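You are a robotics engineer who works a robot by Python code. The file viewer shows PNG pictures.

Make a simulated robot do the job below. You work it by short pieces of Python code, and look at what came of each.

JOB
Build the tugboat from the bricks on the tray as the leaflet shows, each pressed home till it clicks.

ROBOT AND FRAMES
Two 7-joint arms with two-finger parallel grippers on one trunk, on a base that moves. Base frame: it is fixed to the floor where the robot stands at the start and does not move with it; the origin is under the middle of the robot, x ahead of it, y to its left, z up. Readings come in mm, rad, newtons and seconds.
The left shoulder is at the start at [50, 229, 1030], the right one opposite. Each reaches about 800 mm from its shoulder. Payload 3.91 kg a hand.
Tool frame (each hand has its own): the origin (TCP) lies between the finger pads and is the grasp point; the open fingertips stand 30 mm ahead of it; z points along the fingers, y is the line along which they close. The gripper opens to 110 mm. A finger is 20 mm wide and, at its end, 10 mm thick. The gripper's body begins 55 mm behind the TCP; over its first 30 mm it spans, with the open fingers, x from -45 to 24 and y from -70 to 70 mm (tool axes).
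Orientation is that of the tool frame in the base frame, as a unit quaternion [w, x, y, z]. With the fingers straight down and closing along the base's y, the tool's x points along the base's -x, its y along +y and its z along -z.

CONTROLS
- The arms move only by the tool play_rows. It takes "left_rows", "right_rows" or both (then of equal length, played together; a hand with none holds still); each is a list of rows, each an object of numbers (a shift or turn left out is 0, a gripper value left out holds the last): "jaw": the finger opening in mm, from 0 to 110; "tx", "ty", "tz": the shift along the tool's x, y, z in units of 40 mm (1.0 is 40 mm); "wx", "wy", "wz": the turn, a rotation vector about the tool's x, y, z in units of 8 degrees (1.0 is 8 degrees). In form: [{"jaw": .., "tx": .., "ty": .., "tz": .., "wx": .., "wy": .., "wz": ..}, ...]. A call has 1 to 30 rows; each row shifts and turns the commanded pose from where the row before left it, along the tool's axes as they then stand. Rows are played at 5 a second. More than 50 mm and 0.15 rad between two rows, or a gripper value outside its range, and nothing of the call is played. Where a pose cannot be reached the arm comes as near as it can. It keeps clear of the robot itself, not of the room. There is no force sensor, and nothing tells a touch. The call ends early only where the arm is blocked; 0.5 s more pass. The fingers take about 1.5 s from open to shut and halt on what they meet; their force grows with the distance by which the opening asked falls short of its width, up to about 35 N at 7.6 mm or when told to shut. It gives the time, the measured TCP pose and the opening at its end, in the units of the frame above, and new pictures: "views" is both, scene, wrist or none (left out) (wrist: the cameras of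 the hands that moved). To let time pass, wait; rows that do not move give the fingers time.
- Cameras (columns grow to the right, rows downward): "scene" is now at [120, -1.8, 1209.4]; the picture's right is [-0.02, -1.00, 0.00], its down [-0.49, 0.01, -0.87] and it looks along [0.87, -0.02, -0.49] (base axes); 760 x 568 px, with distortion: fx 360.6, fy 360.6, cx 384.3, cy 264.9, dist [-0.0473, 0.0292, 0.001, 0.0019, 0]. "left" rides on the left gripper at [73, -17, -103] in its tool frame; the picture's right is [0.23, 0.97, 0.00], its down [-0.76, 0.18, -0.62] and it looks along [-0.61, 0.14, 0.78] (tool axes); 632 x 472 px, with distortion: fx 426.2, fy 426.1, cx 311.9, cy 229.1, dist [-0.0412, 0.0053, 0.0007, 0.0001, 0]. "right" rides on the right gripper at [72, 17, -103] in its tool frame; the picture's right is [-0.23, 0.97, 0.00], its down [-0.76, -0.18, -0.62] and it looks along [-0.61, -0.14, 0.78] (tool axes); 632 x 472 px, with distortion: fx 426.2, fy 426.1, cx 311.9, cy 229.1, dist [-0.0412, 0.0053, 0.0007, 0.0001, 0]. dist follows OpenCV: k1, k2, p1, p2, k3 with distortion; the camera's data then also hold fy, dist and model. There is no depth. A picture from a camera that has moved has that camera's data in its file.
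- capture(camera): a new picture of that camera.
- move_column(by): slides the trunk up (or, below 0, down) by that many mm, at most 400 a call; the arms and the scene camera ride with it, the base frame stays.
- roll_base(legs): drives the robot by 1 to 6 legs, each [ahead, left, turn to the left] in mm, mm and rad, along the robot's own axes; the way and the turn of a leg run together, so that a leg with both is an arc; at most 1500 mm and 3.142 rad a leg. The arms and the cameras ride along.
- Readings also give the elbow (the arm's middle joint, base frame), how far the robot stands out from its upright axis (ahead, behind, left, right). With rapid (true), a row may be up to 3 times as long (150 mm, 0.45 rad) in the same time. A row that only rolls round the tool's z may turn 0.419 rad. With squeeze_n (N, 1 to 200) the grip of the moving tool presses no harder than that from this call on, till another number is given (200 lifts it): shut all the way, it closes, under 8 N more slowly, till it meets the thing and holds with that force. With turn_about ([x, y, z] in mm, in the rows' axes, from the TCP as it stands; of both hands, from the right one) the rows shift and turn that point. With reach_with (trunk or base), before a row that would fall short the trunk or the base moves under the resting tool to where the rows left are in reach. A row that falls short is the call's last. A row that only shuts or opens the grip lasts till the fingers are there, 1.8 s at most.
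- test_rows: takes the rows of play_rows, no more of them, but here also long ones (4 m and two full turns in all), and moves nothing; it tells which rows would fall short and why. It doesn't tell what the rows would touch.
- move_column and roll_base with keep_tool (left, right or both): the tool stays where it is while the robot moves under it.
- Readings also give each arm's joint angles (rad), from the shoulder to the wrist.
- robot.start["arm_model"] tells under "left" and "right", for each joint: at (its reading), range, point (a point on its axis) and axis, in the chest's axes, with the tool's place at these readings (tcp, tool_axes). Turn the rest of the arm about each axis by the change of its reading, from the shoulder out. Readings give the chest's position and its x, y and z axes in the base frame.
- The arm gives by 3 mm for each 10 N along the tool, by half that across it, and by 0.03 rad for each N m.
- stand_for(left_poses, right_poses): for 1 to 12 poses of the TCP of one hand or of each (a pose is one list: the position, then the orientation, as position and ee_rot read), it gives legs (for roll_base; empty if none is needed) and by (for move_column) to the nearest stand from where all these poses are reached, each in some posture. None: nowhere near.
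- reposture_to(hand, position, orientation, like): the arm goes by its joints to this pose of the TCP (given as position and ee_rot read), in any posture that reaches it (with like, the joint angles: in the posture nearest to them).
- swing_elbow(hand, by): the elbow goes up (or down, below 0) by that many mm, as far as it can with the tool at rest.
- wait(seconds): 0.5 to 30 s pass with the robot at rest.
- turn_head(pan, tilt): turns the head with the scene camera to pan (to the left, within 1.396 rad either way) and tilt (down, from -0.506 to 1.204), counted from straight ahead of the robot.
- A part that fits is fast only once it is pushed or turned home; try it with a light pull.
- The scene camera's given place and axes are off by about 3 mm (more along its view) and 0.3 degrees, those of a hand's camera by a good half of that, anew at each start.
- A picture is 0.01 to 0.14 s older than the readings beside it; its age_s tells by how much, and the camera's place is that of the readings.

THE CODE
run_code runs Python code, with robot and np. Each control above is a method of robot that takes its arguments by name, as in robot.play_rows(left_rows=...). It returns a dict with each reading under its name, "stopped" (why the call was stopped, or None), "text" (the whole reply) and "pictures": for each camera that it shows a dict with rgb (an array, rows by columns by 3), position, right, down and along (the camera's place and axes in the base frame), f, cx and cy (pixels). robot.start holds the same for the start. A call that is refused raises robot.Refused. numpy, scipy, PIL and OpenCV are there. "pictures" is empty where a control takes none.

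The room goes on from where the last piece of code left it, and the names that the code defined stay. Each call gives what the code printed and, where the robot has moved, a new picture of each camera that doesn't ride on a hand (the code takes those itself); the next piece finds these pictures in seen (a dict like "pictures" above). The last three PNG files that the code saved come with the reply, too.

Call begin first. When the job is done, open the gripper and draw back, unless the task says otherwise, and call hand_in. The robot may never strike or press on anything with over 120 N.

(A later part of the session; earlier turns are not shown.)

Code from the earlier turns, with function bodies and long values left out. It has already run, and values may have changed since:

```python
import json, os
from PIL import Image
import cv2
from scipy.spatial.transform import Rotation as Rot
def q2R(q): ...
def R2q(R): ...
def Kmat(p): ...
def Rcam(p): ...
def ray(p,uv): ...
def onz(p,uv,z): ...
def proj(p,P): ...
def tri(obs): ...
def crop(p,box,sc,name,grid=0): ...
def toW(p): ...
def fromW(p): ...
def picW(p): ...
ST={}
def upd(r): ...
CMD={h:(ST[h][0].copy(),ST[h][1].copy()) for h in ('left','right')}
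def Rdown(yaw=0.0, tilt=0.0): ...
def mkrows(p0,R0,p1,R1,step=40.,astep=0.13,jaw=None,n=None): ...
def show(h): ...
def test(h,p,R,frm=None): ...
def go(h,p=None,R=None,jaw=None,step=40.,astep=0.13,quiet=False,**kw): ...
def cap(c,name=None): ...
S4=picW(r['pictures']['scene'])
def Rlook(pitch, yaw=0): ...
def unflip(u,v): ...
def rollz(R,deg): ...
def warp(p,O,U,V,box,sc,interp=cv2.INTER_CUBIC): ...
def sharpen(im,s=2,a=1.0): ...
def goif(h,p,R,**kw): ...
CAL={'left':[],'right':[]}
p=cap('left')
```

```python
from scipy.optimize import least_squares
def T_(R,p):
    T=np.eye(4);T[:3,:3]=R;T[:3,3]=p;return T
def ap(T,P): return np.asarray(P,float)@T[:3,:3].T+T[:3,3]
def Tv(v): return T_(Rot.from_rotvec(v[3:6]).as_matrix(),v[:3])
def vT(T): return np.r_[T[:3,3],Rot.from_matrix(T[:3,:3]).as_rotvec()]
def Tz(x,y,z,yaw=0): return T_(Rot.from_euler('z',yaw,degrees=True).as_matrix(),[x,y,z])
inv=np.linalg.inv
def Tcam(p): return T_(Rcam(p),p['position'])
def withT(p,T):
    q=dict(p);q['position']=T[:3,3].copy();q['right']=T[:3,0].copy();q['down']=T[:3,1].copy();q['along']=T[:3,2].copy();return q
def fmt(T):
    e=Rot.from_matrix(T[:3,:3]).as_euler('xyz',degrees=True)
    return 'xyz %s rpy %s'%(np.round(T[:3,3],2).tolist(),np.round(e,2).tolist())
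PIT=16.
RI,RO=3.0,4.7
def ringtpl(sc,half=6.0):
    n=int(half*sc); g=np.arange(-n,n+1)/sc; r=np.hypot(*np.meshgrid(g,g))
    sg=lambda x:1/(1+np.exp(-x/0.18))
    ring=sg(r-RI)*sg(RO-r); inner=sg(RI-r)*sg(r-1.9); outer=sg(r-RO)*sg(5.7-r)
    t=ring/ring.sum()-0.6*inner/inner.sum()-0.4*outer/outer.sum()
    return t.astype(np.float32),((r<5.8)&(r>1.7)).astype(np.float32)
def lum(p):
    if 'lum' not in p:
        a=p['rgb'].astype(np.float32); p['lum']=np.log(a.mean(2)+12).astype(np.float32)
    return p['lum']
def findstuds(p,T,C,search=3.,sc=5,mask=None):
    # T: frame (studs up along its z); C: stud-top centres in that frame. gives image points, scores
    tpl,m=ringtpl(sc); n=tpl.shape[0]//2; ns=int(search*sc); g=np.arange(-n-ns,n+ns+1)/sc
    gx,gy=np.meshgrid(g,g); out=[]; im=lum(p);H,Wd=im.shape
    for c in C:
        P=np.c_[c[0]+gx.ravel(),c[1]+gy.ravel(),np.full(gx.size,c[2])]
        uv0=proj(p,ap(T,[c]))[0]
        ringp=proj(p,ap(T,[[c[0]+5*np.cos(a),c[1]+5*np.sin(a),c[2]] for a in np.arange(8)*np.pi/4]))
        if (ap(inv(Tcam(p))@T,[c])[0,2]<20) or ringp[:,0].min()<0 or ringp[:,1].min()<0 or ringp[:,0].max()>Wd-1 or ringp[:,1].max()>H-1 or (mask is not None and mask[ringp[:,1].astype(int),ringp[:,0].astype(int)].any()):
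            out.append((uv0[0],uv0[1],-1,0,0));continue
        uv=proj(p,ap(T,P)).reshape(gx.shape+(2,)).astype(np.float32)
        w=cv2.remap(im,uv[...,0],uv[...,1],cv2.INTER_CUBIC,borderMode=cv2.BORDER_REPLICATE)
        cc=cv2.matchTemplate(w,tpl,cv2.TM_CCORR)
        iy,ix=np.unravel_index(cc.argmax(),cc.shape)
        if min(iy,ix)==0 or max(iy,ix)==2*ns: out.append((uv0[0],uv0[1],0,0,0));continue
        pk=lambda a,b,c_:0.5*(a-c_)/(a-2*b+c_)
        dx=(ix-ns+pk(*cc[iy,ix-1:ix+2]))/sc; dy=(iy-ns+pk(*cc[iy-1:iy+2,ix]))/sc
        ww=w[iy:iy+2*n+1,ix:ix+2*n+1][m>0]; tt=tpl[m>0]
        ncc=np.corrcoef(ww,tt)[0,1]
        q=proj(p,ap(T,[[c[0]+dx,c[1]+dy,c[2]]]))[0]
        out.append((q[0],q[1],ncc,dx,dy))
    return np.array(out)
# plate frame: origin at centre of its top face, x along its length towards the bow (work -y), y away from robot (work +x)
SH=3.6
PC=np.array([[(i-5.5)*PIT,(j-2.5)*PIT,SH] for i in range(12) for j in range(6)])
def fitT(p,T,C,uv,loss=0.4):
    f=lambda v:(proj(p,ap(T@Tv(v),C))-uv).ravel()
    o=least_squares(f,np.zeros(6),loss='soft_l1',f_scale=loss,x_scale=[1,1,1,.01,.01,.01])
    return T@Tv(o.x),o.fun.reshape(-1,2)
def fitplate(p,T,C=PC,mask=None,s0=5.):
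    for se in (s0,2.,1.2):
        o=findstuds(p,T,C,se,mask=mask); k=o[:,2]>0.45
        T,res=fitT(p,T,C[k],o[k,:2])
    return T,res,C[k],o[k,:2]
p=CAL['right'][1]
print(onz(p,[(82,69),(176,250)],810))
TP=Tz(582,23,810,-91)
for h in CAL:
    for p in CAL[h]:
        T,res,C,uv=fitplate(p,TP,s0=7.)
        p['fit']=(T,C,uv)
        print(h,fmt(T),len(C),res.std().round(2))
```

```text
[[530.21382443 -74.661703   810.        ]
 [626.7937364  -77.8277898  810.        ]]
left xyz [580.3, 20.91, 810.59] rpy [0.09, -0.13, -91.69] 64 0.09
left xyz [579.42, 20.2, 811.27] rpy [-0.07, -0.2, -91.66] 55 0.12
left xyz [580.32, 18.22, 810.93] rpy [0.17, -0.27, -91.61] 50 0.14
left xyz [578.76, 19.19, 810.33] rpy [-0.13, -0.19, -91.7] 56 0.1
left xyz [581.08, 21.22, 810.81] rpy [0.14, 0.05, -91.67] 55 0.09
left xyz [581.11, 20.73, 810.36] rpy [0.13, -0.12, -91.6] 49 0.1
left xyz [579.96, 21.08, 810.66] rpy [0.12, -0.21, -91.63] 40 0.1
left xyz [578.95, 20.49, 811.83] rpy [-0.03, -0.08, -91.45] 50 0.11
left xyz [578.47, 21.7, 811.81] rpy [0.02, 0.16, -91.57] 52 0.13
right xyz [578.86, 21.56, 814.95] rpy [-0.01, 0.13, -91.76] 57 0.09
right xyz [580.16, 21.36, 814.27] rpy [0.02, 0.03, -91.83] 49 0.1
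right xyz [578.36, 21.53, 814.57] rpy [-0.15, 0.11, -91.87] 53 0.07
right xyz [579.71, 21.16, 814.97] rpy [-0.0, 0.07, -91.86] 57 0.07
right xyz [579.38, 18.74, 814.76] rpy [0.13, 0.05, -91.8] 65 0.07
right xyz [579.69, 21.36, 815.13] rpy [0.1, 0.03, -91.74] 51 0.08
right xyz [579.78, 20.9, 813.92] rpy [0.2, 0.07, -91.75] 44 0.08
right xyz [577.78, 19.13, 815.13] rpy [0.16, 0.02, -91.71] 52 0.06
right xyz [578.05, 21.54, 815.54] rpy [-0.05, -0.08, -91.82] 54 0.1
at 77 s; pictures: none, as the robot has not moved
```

```python
cm={'left':[([580,-30,940],90),([560,23,920],0),([570,40,875],0),([580,60,900],-50),([560,0,880],50),([580,-20,870],90),([580,50,870],90),([590,0,900],130),([600,20,920],170)],
'right':[([560,23,920],0),([570,10,875],0),([580,-20,900],50),([560,40,880],-50),([580,70,940],-90),([580,60,870],-90),([580,0,870],-90),([590,40,900],-130),([600,20,920],-170)]}
HE0={}
for h in CAL:
    Xs=[]
    for p,(P,y) in zip(CAL[h],cm[h]):
        p['cmd']=T_(Rdown(y),P); p['Tt']=T_(p['tcp'][1],p['tcp'][0])
        Xs.append(vT(inv(p['Tt'])@Tcam(p)))
    Xs=np.array(Xs); print(h,Xs.mean(0).round(3),Xs.std(0).round(3)); HE0[h]=Tv(Xs.mean(0))
def solveHE(key):
    def f(v):
        TPl=Tz(v[0],v[1],v[2],v[3]); out=[]
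        for k,h in enumerate(CAL):
            X=Tv(v[5+6*k:11+6*k])@HE0[h]
            for p in CAL[h]:
                Tcp=inv(p['fit'][0])@Tcam(p); Tcp=Tcp.copy(); Tcp[:3,3]*=v[4]
                e=vT(inv(p[key])@TPl@Tcp@inv(X)); out+=list(e[:3]/0.7)+list(e[3:]/0.003)
            out+=list(v[5+6*k:8+6*k]/2.5)+list(v[8+6*k:11+6*k]/0.004)
        return np.array(out)
    o=least_squares(f,np.r_[580,21,813,-91.7,1,np.zeros(12)],x_scale='jac')
    v=o.x; print(key,v[:5].round(3),v[5:11].round(4),v[11:].round(4))
    for k,h in enumerate(CAL):
        X=Tv(v[5+6*k:11+6*k])@HE0[h]
        for p in CAL[h]:
            Tcp=inv(p['fit'][0])@Tcam(p); Tcp[:3,3]*=v[4]
            A=Tz(*v[:4])@Tcp@inv(X); B=p[key]
            print(h,(A[:3,3]-B[:3,3]).round(2),np.degrees(Rot.from_matrix(A[:3,:3]@B[:3,:3].T).as_rotvec()).round(2))
    return v
v1=solveHE('Tt'); v2=solveHE('cmd')
```

```text
left [  72.533  -17.594 -102.67    -0.567   -0.45     1.288] [9.350e-01 1.368e+00 8.940e-01 1.000e-03 2.000e-03 1.000e-03]
right [  72.012   16.974 -105.152   -0.48    -0.603    1.723] [1.428e+00 5.950e-01 6.630e-01 2.000e-03 2.000e-03 1.000e-03]
Tt [578.025  20.89  812.795 -91.752   1.   ] [ 7.8970e-01  1.4549e+00 -1.9184e+00 -2.2000e-03 -4.0000e-04  2.2000e-03] [ 8.9840e-01 -7.1800e-01  1.9221e+00  1.8000e-03 -4.0000e-04 -7.0000e-04]
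left [ 0.15  0.34 -1.14] [-0.06 -0.07  0.02]
left [ 0.08 -0.15 -0.05] [ 0.18  0.07 -0.02]
left [ 0.34 -0.41  1.36] [0.02 0.03 0.02]
left [-0.44  1.15  0.15] [ 0.2  -0.02 -0.02]
left [-0.29 -0.34  0.8 ] [-0.08  0.05 -0.02]
left [ 0.85 -0.01  0.24] [ 0.12 -0.02  0.05]
left [ 0.02  0.47 -1.24] [0.14 0.06 0.13]
left [-0.53 -0.31  0.03] [ 0.2  -0.07 -0.16]
left [-0.35 -0.62  0.02] [ 0.05  0.02 -0.06]
right [ 0.15  0.08 -0.5 ] [-0.1   0.04 -0.07]
right [ 1.11  0.16 -0.1 ] [-0.09  0.01  0.07]
right [-0.62 -0.4   0.09] [0.03 0.02 0.03]
right [ 0.07  0.27 -0.16] [-0.07 -0.05  0.02]
right [-0.21 -0.16  0.53] [ 0.08 -0.03 -0.04]
right [-0.69  0.22  0.2 ] [-0.02 -0.16 -0.  ]
right [-0.11  0.25 -0.47] [-0.01 -0.09  0.01]
right [-0.25 -0.54  0.49] [-0.02  0.08 -0.01]
right [ 0.73  0.01 -0.24] [ 0.13 -0.03  0.03]
cmd [578.53   20.945 813.795 -91.699   0.996] [-2.9500e-02  1.5439e+00 -3.2529e+00 -6.0000e-04 -1.0000e-04  8.0000e-04] [ 3.7090e-01 -1.0061e+00  3.1461e+00  2.5000e-03 -2.2000e-03 -1.4000e-03]
left [-1.59 -0.13 -0.81] [ 0.24 -0.18 -0.03]
left [ 0.18 -0.5  -0.31] [-0.08  0.   -0.17]
left [-1.1   0.86 -0.48] [-0.14  0.09  0.  ]
left [ 0.04 -0.21  0.18] [0.17 0.04 0.03]
left [0.65 0.24 0.32] [ 0.02 -0.15  0.23]
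left [ 0.29  0.15 -0.19] [0.05 0.13 0.07]
left [0.01 0.88 0.13] [-0.07  0.04 -0.17]
left [0.82 0.24 0.56] [ 0.08  0.15 -0.12]
left [0.45 0.22 0.85] [-0.25 -0.19  0.13]
right [-0.36 -0.84 -1.88] [-0.19  0.24 -0.06]
right [-0.19 -0.91 -0.17] [0.06 0.13 0.08]
right [-0.18  0.5   0.5 ] [-0.19  0.15  0.07]
right [0.73 0.45 0.95] [-0.19  0.06  0.  ]
right [ 0.28 -0.32 -0.05] [-0.23 -0.04 -0.14]
right [-0.75  0.44  0.05] [-0.17 -0.15  0.05]
right [ 0.09 -0.62 -0.11] [-0.07 -0.15  0.07]
right [ 0.37 -0.07  0.49] [0.07 0.15 0.02]
right [ 0.26 -0.38 -0.02] [-0.05  0.05 -0.05]
at 77 s; pictures: none, as the robot has not moved
```

```python
def jaw(h,w,n=1,**kw):
    r=upd(robot.play_rows(**{h+'_rows':[dict(jaw=float(w))]*n},**kw))
    if r['stopped']: print('STOPPED',r['stopped'])
    return ST[h+'_w']
go('right',[560,-60,900],Rdown(-90))
go('right',[535,-120,870],Rdown(-90))
FJ={'right':[],'left':[]}
for w in (110,80,50,32,16,0):
    ww=jaw('right',w); p=cap('right'); p['w']=ww; FJ['right'].append(p); print(w,ww,ST['r']['t'])
def mosaic(ims,cols,name):
    h=max(i.shape[0] for i in ims);w=max(i.shape[1] for i in ims)
    M=np.zeros((h*((len(ims)+cols-1)//cols),w*cols,3),np.uint8)
    for k,i in enumerate(ims): M[(k//cols)*h:(k//cols)*h+i.shape[0],(k%cols)*w:(k%cols)*w+i.shape[1]]=i
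    Image.fromarray(M).save(name)
mosaic([p['rgb'][:340] for p in FJ['right']],2,'a.png')
```

```text
right p [560.3 -60.3 900.2] err [ 0.3 -0.3  0.2] rerr(deg) [ 0.18 -0.14  0.3 ] w 109.8 j [ 1.76  0.45 -1.61  1.78 -1.39  1.58 -0.25] t 79.9
right p [ 533.9 -120.9  869.5] err [-1.1 -0.9 -0.5] rerr(deg) [ 0.25 -0.05 -0.02] w 109.8 j [ 1.73  0.67 -1.66  1.99 -1.45  1.53 -0.26] t 80.7
110 109.8 80.9
80 80.1 81.7
50 50.2 82.5
32 32.0 83.3
16 16.0 84.1
0 0.3 84.9
at 85 s; pictures: scene, a.png
```

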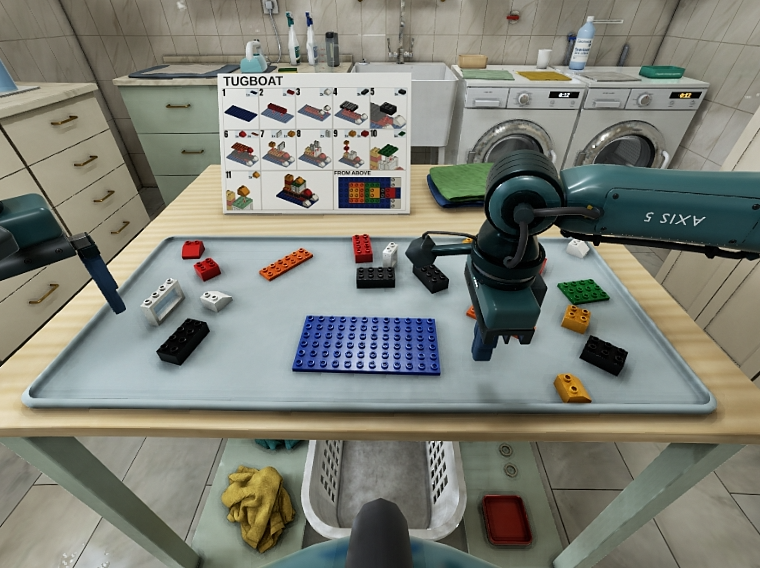

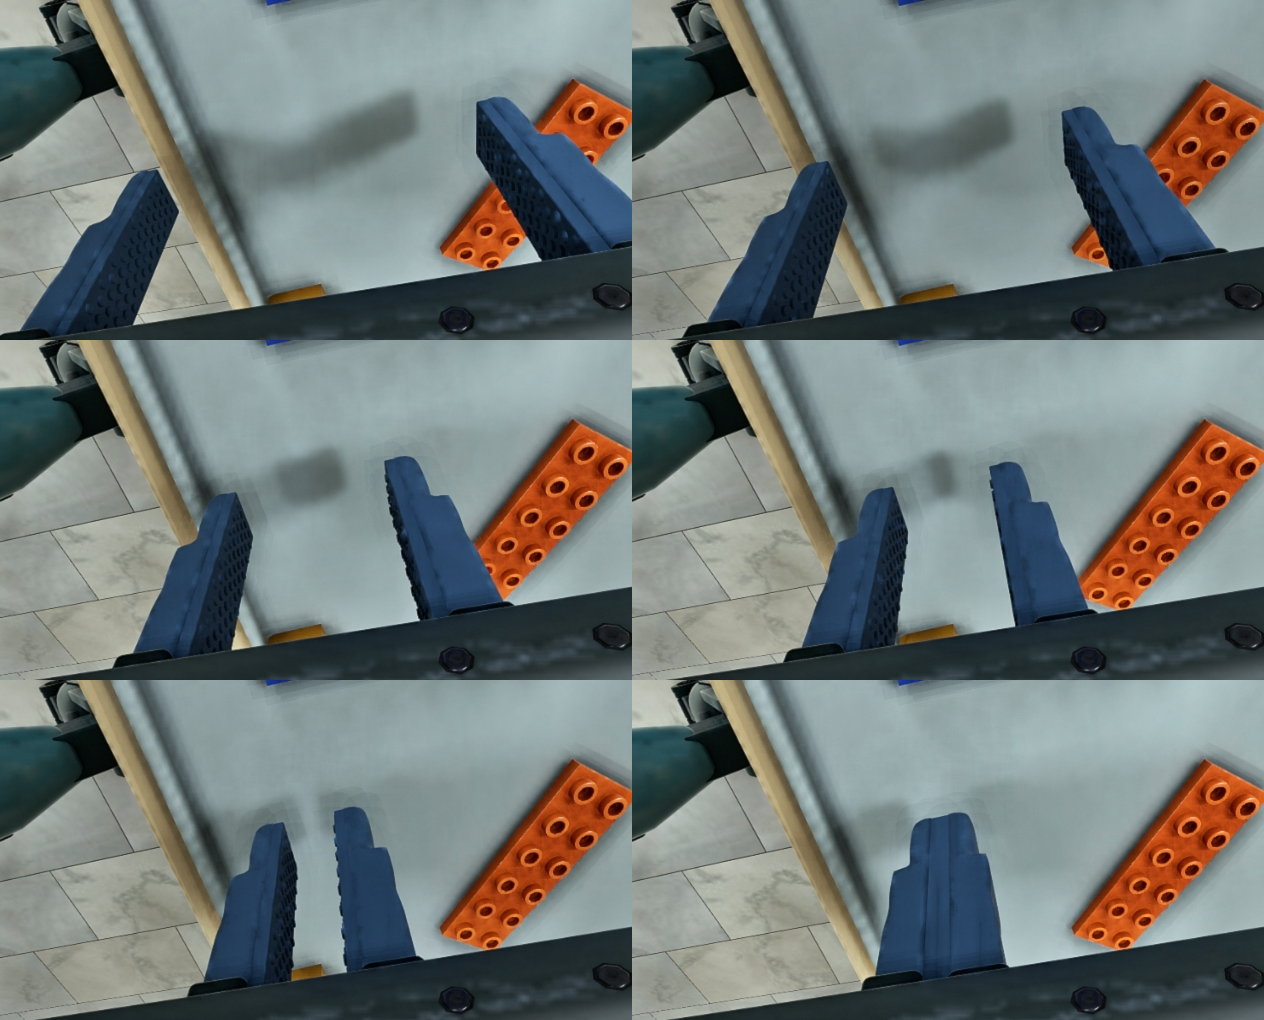

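```python
go('right',[500,-250,950],Rdown(-45),jaw=60)
go('left',[560,200,930],Rdown(90))
go('left',[560,170,880],Rdown(90))
for w in (110,80,50,32,16,0):
    ww=jaw('left',w); p=cap('left'); p['w']=ww; FJ['left'].append(p)
HE={'left':Tv(v1[5:11])@HE0['left'],'right':Tv(v1[11:])@HE0['right']}
def toolcam(h,p): return withT(p,HE[h])
def tipviews(h,name):
    ims=[]
    for p in [FJ[h][k] for k in (0,2,3)]:
        q=toolcam(h,p)
        for sgn in (-1,1):
            uv=proj(q,[[10,sgn*p['w']/2,30],[-10,sgn*p['w']/2,30]]); c=uv.mean(0).astype(int)
            x0,y0=c[0]-30,c[1]-38
            im=crop(p,(x0,y0,x0+60,y0+76),6,'tmp.png',10)
            for u in uv: cv2.circle(im,(int((u[0]-x0+.5)*6),int((u[1]-y0+.5)*6)),3,(255,0,0),1)
            print(h,p['w'],sgn,uv.round(1).tolist()); ims.append(im)
    mosaic([ims[k] for k in (0,2,4,1,3,5)],3,name)
tipviews('right','a.png');tipviews('left','b.png'); os.remove('tmp.png')
```

```text
right p [ 497.1 -248.6  950.3] err [-2.9  1.4  0.3] rerr(deg) [-0.06 -0.22 -0.03] w 60.1 j [ 1.84  1.1  -1.48  2.13 -1.3   1.78 -1.29] t 86.8
left p [558.1 199.5 930.3] err [-1.9 -0.5  0.3] rerr(deg) [-0.09  0.07  0.21] w 110.1 j [ 1.76  0.86 -1.51  1.91 -1.39  1.72 -0.5 ] t 88.8
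left p [558.3 169.7 881.6] err [-1.7 -0.3  1.6] rerr(deg) [0.16 0.02 0.14] w 110.1 j [ 1.66  0.78 -1.56  1.92 -1.48  1.63 -0.43] t 89.7
right 109.8 -1 [[158.9, 166.2], [181.5, 210.0]]
right 109.8 1 [[471.8, 99.7], [472.0, 153.1]]
right 50.2 -1 [[237.2, 149.1], [254.7, 195.4]]
right 50.2 1 [[380.6, 118.6], [387.8, 169.4]]
right 32.0 -1 [[262.1, 143.7], [278.0, 190.9]]
right 32.0 1 [[353.6, 124.3], [362.8, 174.2]]
left 110.1 -1 [[152.0, 99.7], [151.9, 152.7]]
left 110.1 1 [[463.2, 165.3], [441.0, 208.8]]
left 49.9 -1 [[243.3, 118.4], [236.2, 168.8]]
left 49.9 1 [[384.7, 148.3], [367.5, 194.3]]
left 32.0 -1 [[269.6, 123.9], [260.6, 173.5]]
left 32.0 1 [[360.3, 143.1], [344.8, 189.9]]
at 94 s; pictures: scene, a.png, b.png
```

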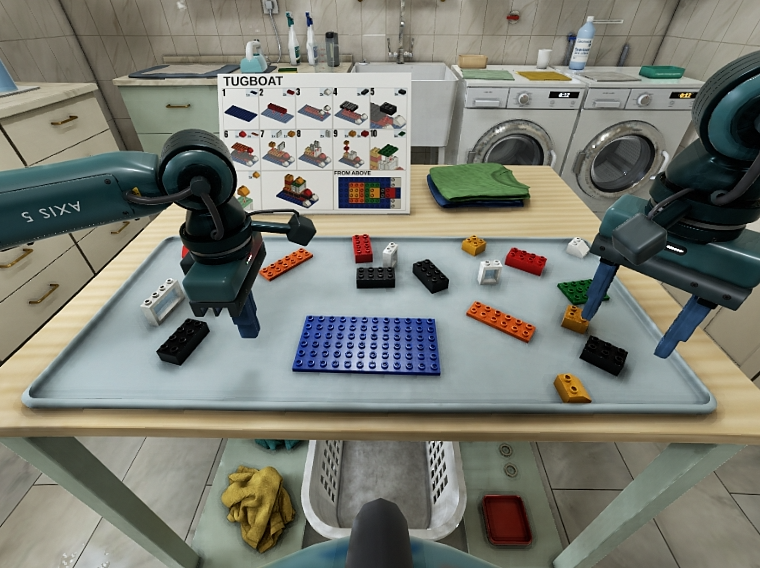

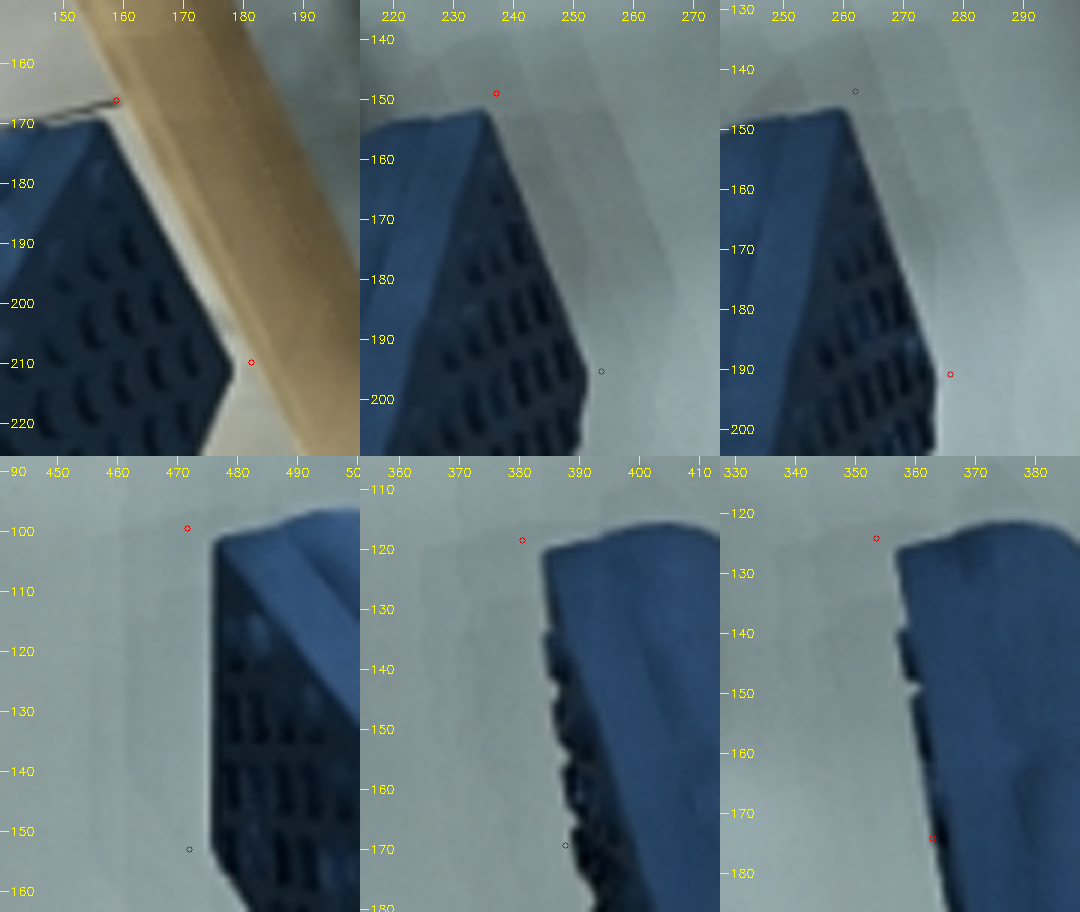

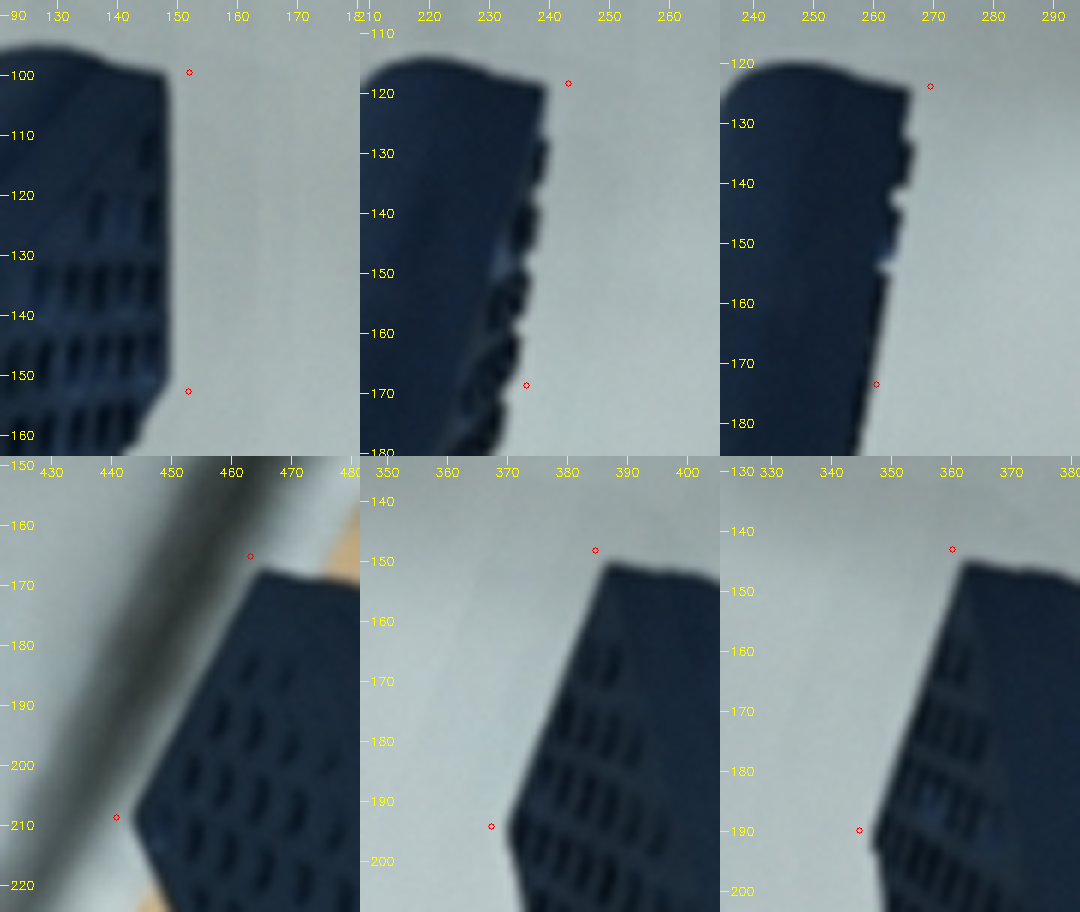

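```python
obs={'right':[(109.8,-1,1,157.0,169.2),(109.8,-1,-1,178.6,211.5),(109.8,1,1,476.2,101.4),(109.8,1,-1,475.7,152.5),(50.2,-1,1,235.6,151.6),(50.2,-1,-1,252.5,196.5),(50.2,1,1,383.8,120.4),(32,-1,1,260.4,146.3),(32,-1,-1,275.8,192),(32,1,1,356.7,126)],
'left':[(110.1,-1,1,148.5,99.8),(110.1,-1,-1,148.7,150.7),(110.1,1,1,464.8,166.9),(110.1,1,-1,443.3,209),(49.9,-1,1,239.8,118.7),(49.9,1,1,386.4,149.7),(49.9,1,-1,370,194.5),(32,-1,1,266.4,124.3),(32,1,1,362,144.6),(32,1,-1,346.5,190.5)]}
HEf={}
for h in obs:
    O=np.array(obs[h]); p=FJ[h][0]
    def f(v):
        X=T_(np.eye(3),v[:3])@HE[h]
        P=np.c_[O[:,2]*v[3],O[:,1]*(O[:,0]/2+v[4]),np.full(len(O),30.)]
        return (proj(withT(p,X),P)-O[:,3:]).ravel()
    o=least_squares(f,[0,0,0,10,1]); print(h,o.x.round(2),o.fun.std().round(2),(HE[h][:3,3]+o.x[:3]).round(2))
    HEf[h]=T_(np.eye(3),o.x[:3])@HE[h]
```

```text
right [-0.23 -0.2   1.43  9.58  0.7 ] 0.21 [  72.74   16.19 -101.74]
left [-0.11  0.19  0.39  9.68  0.87] 0.3 [  73.29  -16.01 -104.13]
at 94 s; pictures: none, as the robot has not moved
```

```python
HE=HEf
TPH={}
for h in CAL:
    A=[];B=[]
    for p in CAL[h]:
        Tpc=inv(Tcam(p))@p['fit'][0]
        A.append(vT(p['cmd']@HE[h]@Tpc)); B.append(vT(p['Tt']@HE[h]@Tpc))
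    A=np.array(A);B=np.array(B); print(h,fmt(Tv(A.mean(0))),A.std(0).round(3)); print('   read',fmt(Tv(B.mean(0))),B.std(0).round(3))
    TPH[h]=Tv(A.mean(0))
def topview(p,z,box,sc,name=None,grid=50):
    x0,x1,y0,y1=box
    im=warp(p,np.array([x1,y1,z]),np.array([0,-1.,0]),np.array([-1.,0,0]),(0,0,y1-y0,x1-x0),sc)
    im=np.ascontiguousarray(im)
    if grid:
        for x in range(int(np.ceil(x0/grid))*grid,int(x1),grid):
            Y=int((x1-x)*sc); cv2.line(im,(0,Y),(10,Y),(255,255,0),1); cv2.putText(im,str(x),(12,Y+4),0,0.4,(255,255,0),1)
        for y in range(int(np.ceil(y0/grid))*grid,int(y1),grid):
            X=int((y1-y)*sc); cv2.line(im,(X,0),(X,10),(255,255,0),1); cv2.putText(im,str(y),(X-12,22),0,0.4,(255,255,0),1)
    if name: Image.fromarray(im).save(name)
    return im
topview(S4,825,(470,850,-400,420),1.8,'a.png');
```

```text
left xyz [578.34, 20.65, 811.16] rpy [-0.04, 0.02, -91.77] [0.623 0.615 0.449 0.003 0.003 0.002]
   read xyz [577.97, 20.82, 812.48] rpy [0.01, -0.09, -91.74] [0.46  0.578 0.798 0.002 0.002 0.001]
right xyz [578.62, 21.34, 812.73] rpy [0.04, 0.16, -91.75] [0.405 0.563 0.755 0.002 0.003 0.001]
   read xyz [577.94, 20.77, 811.45] rpy [-0.02, 0.01, -91.75] [0.567 0.338 0.349 0.001 0.001 0.001]
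at 94 s; pictures: a.png
```

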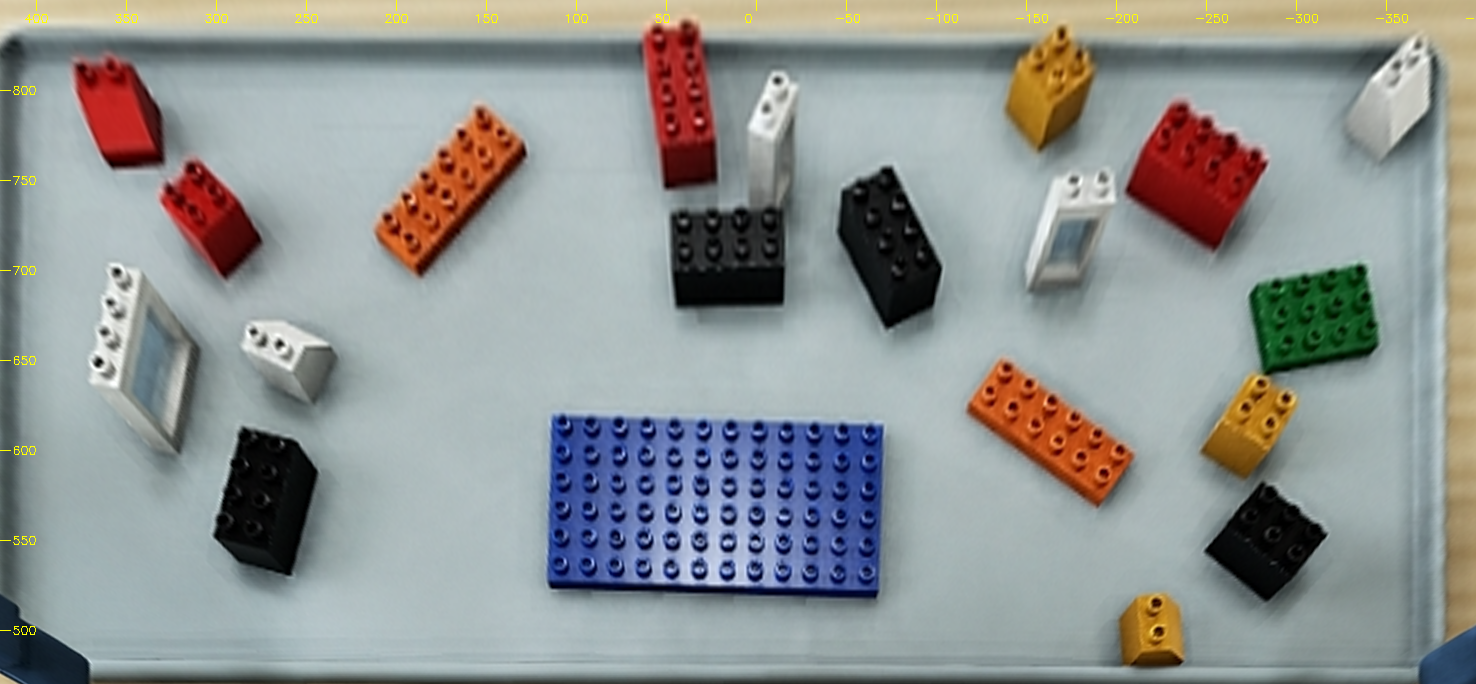

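```python
go('left',[500,300,950],Rdown(45),jaw=60)
goif('left',[370,380,950],Rdown(20))
goif('right',[370,-380,950],Rdown(-20))
print(ST['r']['stands out'],toW(ST['r']['chest position']))
goif('right',[450,-100,950],Rdown(-90))
goif('right',[420,0,950],Rdown(-170))
p=cap('right','a.png'); PB=p
```

```text
left p [499.4 299.1 950.2] err [-0.6 -0.9  0.2] rerr(deg) [-0.28 -0.43  0.05] w 59.3 j [ 1.75  1.23 -1.39  2.09 -1.34  1.83 -1.45] t 95.4
left p [368.6 379.1 951.1] err [-1.4 -0.9  1.1] rerr(deg) [-0.07 -0.51 -0.12] w 59.3 j [ 1.79  1.78 -1.27  2.38 -1.22  1.94 -2.12] t 96.6
right p [ 369.3 -379.1  952. ] err [-0.7  0.9  2. ] rerr(deg) [ 0.23 -0.01  0.2 ] w 60.1 j [ 1.9   1.77 -1.36  2.38 -1.22  1.97 -2.12] t 98.0
[295.0, 295.0, 601.0, 600.0] [ 1.34974896e+02 -9.73351794e-01  1.02670000e+03]
right p [451.5 -99.  950.1] err [1.5 1.  0.1] rerr(deg) [-0.34  0.11 -0.27] w 60.1 j [ 1.95  0.64 -1.56  2.18 -1.18  1.6  -0.01] t 100.5
right p [ 4.196e+02 -4.000e-01  9.487e+02] err [-0.4 -0.4 -1.3] rerr(deg) [-0.09 -0.14  0.14] w 60.1 j [ 2.15  0.28 -1.69  2.07 -1.05  1.36  1.52] t 103.2
at 103 s; pictures: scene, a.png
```

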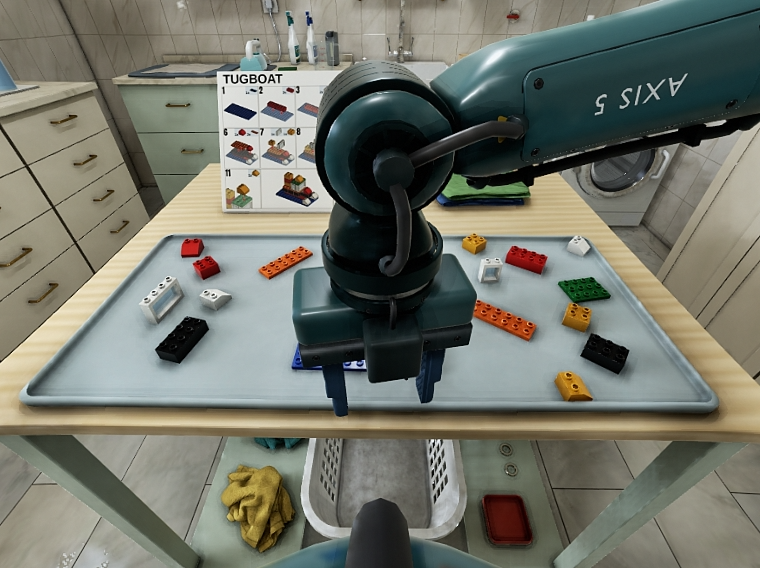

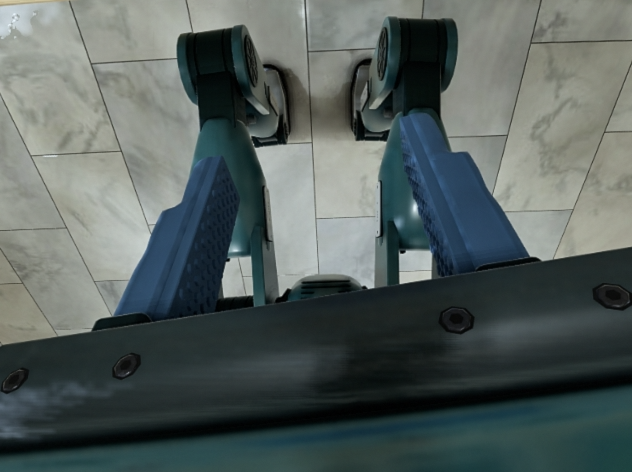

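```python
p=FJ['right'][5]
for z in (795,802): print(onz(p,[(90,10),(165,180),(228,300)],z).round(0))
goif('right',[480,-150,950],Rdown(-90))
goif('right',[450,-280,950],Rdown(-45))
goif('left',[450,280,950],Rdown(45))
```

```text
[[ 460.  -63.  795.]
 [ 456. -141.  795.]
 [ 456. -231.  795.]]
[[ 464.  -62.  802.]
 [ 459. -138.  802.]
 [ 459. -224.  802.]]
right p [ 479.6 -150.   950.9] err [-0.4 -0.   0.9] rerr(deg) [ 0.    0.   -0.11] w 60.1 j [ 1.95  0.8  -1.59  2.15 -1.21  1.64 -0.21] t 105.9
right p [ 449.1 -280.5  949.4] err [-0.9 -0.5 -0.6] rerr(deg) [ 0.08 -0.14  0.32] w 60.1 j [ 1.91  1.29 -1.5   2.28 -1.24  1.8  -1.32] t 107.8
left p [449.7 279.5 950.5] err [-0.3 -0.5  0.5] rerr(deg) [-0.08 -0.31  0.16] w 59.3 j [ 1.77  1.28 -1.35  2.28 -1.26  1.83 -1.3 ] t 109.2
at 109 s; pictures: scene
```

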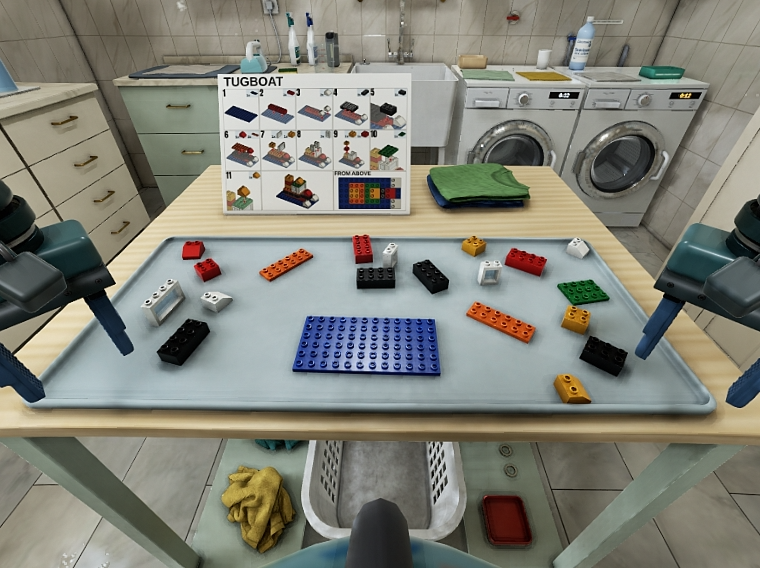

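```python
def reach(h,p,R,via=None):
    p0,R0=CMD[h]; rows=[]
    for P,Q in (via or [])+[(p,R)]:
        P=np.array(P,float); rows+=mkrows(p0,R0,P,Q,step=80,astep=0.4); p0,R0=P,Q
    return robot.test_rows(**{h+'_rows':rows})['text'][:230]
for h,P in [('left',(790,352)),('left',(790,42)),('left',(745,-5)),('right',(745,-5)),('right',(797,-163)),('right',(760,-245)),('right',(790,-348))]:
    for t in (0,8):
        print(h,P,t,reach(h,[P[0],P[1],840],Rdown(0,t),via=[([P[0]-60,P[1],900],Rdown(0))]))
```

```text
left (790, 352) 0 left hand would fall short: row 6 (row 6: joint 7 at its end (1 is at the shoulder); short by 40.0 mm and 0.0 rad; no clear posture reaches the last pose from here; it does with the base 100.0 mm ahead and 0.0 to the left; it does
left (790, 352) 8 left hand would fall short: row 6 (row 6: joint 7 at its end (1 is at the shoulder); short by 3.0 mm and 0.0 rad; another posture of the arm reaches the last pose; with reach_with the robot looks for a place from which the rows ar
left (790, 42) 0 left hand would fall short: row 7 (row 7: the arm is stretched; short by 33.0 mm and 0.0 rad; no clear posture reaches the last pose from here; it does with the base 100.0 mm ahead and 0.0 to the left; it does with the tool turned
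left (790, 42) 8 every row is in reach
left (745, -5) 0 every row is in reach
left (745, -5) 8 every row is in reach
right (745, -5) 0 every row is in reach
right (745, -5) 8 every row is in reach
right (797, -163) 0 right hand would fall short: row 6 (row 6: the arm is stretched; short by 6.0 mm and 0.0 rad; no clear posture reaches the last pose from here; it does with the base 100.0 mm ahead and 0.0 to the left; it does with the tool turned
right (797, -163) 8 every row is in reach
right (760, -245) 0 every row is in reach
right (760, -245) 8 every row is in reach
right (790, -348) 0 right hand would fall short: row 6 (row 6: joint 7 at its end (1 is at the shoulder); short by 35.0 mm and 0.0 rad; no clear posture reaches the last pose from here; it does with the base 100.0 mm ahead and 0.0 to the left; it doe
right (790, -348) 8 every row is in reach
at 109 s; pictures: scene
```

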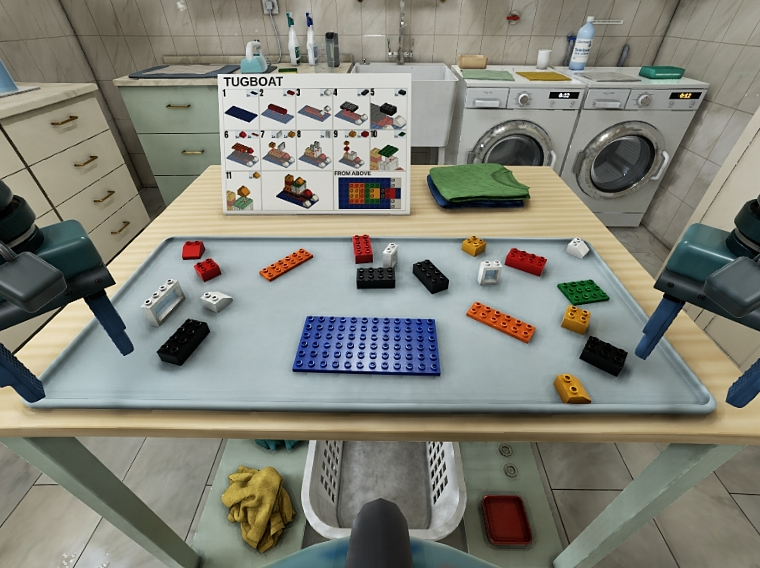

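```python
def Tcmd(h): return T_(CMD[h][1],CMD[h][0])
def shot(h,name=None):
    p=cap(h,name); p['h']=h; p['w']=ST[h+'_w']; p['cmd']=Tcmd(h); p['Tt']=T_(ST[h][1],ST[h][0])
    p['Tc0']=Tcam(p)
    return withT(p,p['cmd']@HE[h])
SV={'right':[],'left':[]}
go('right',[520,-250,930],Rdown(0),jaw=110); SV['right'].append(shot('right'))
for P,R in [([600,-250,930],Rdown(0)),([700,-270,930],Rdown(0)),([700,-150,930],Rdown(0)),([680,-10,930],Rdown(0)),([600,-130,930],Rdown(0))]:
    if goif('right',P,R): SV['right'].append(shot('right'))
mosaic([cv2.resize(p['rgb'][:330],None,fx=1.2,fy=1.2,interpolation=cv2.INTER_CUBIC) for p in SV['right']],2,'a.png')
```

```text
right p [ 519.3 -250.   929.9] err [-0.7  0.  -0.1] rerr(deg) [-0.15  0.21  0.01] w 109.5 j [ 1.77  1.07 -1.51  2.07 -1.37  1.73 -2.12] t 111.0
right p [ 597.7 -251.5  930.8] err [-2.3 -1.5  0.8] rerr(deg) [-0.16  0.32  0.01] w 109.5 j [ 1.73  0.9  -1.52  1.74 -1.44  1.74 -2.29] t 111.9
right p [ 699.1 -269.4  928.3] err [-0.9  0.6 -1.7] rerr(deg) [-0.05  0.34  0.01] w 109.5 j [ 1.72  0.68 -1.56  1.21 -1.49  1.72 -2.6 ] t 113.0
right p [ 701.6 -150.6  928.6] err [ 1.6 -0.6 -1.4] rerr(deg) [-0.26  0.19  0.01] w 109.5 j [ 1.71  0.43 -1.54  1.18 -1.49  1.71 -2.38] t 114.0
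right p [680.4  -9.3 927.5] err [ 0.4  0.7 -2.5] rerr(deg) [-0.26  0.19  0.01] w 109.5 j [ 1.72  0.1  -1.52  1.04 -1.48  1.7  -2.19] t 115.2
right p [ 600.8 -130.6  927.7] err [ 0.8 -0.6 -2.3] rerr(deg) [ 0.02 -0.11  0.01] w 109.5 j [ 1.73  0.6  -1.52  1.69 -1.42  1.7  -2.04] t 116.5
at 116 s; pictures: scene, a.png
```

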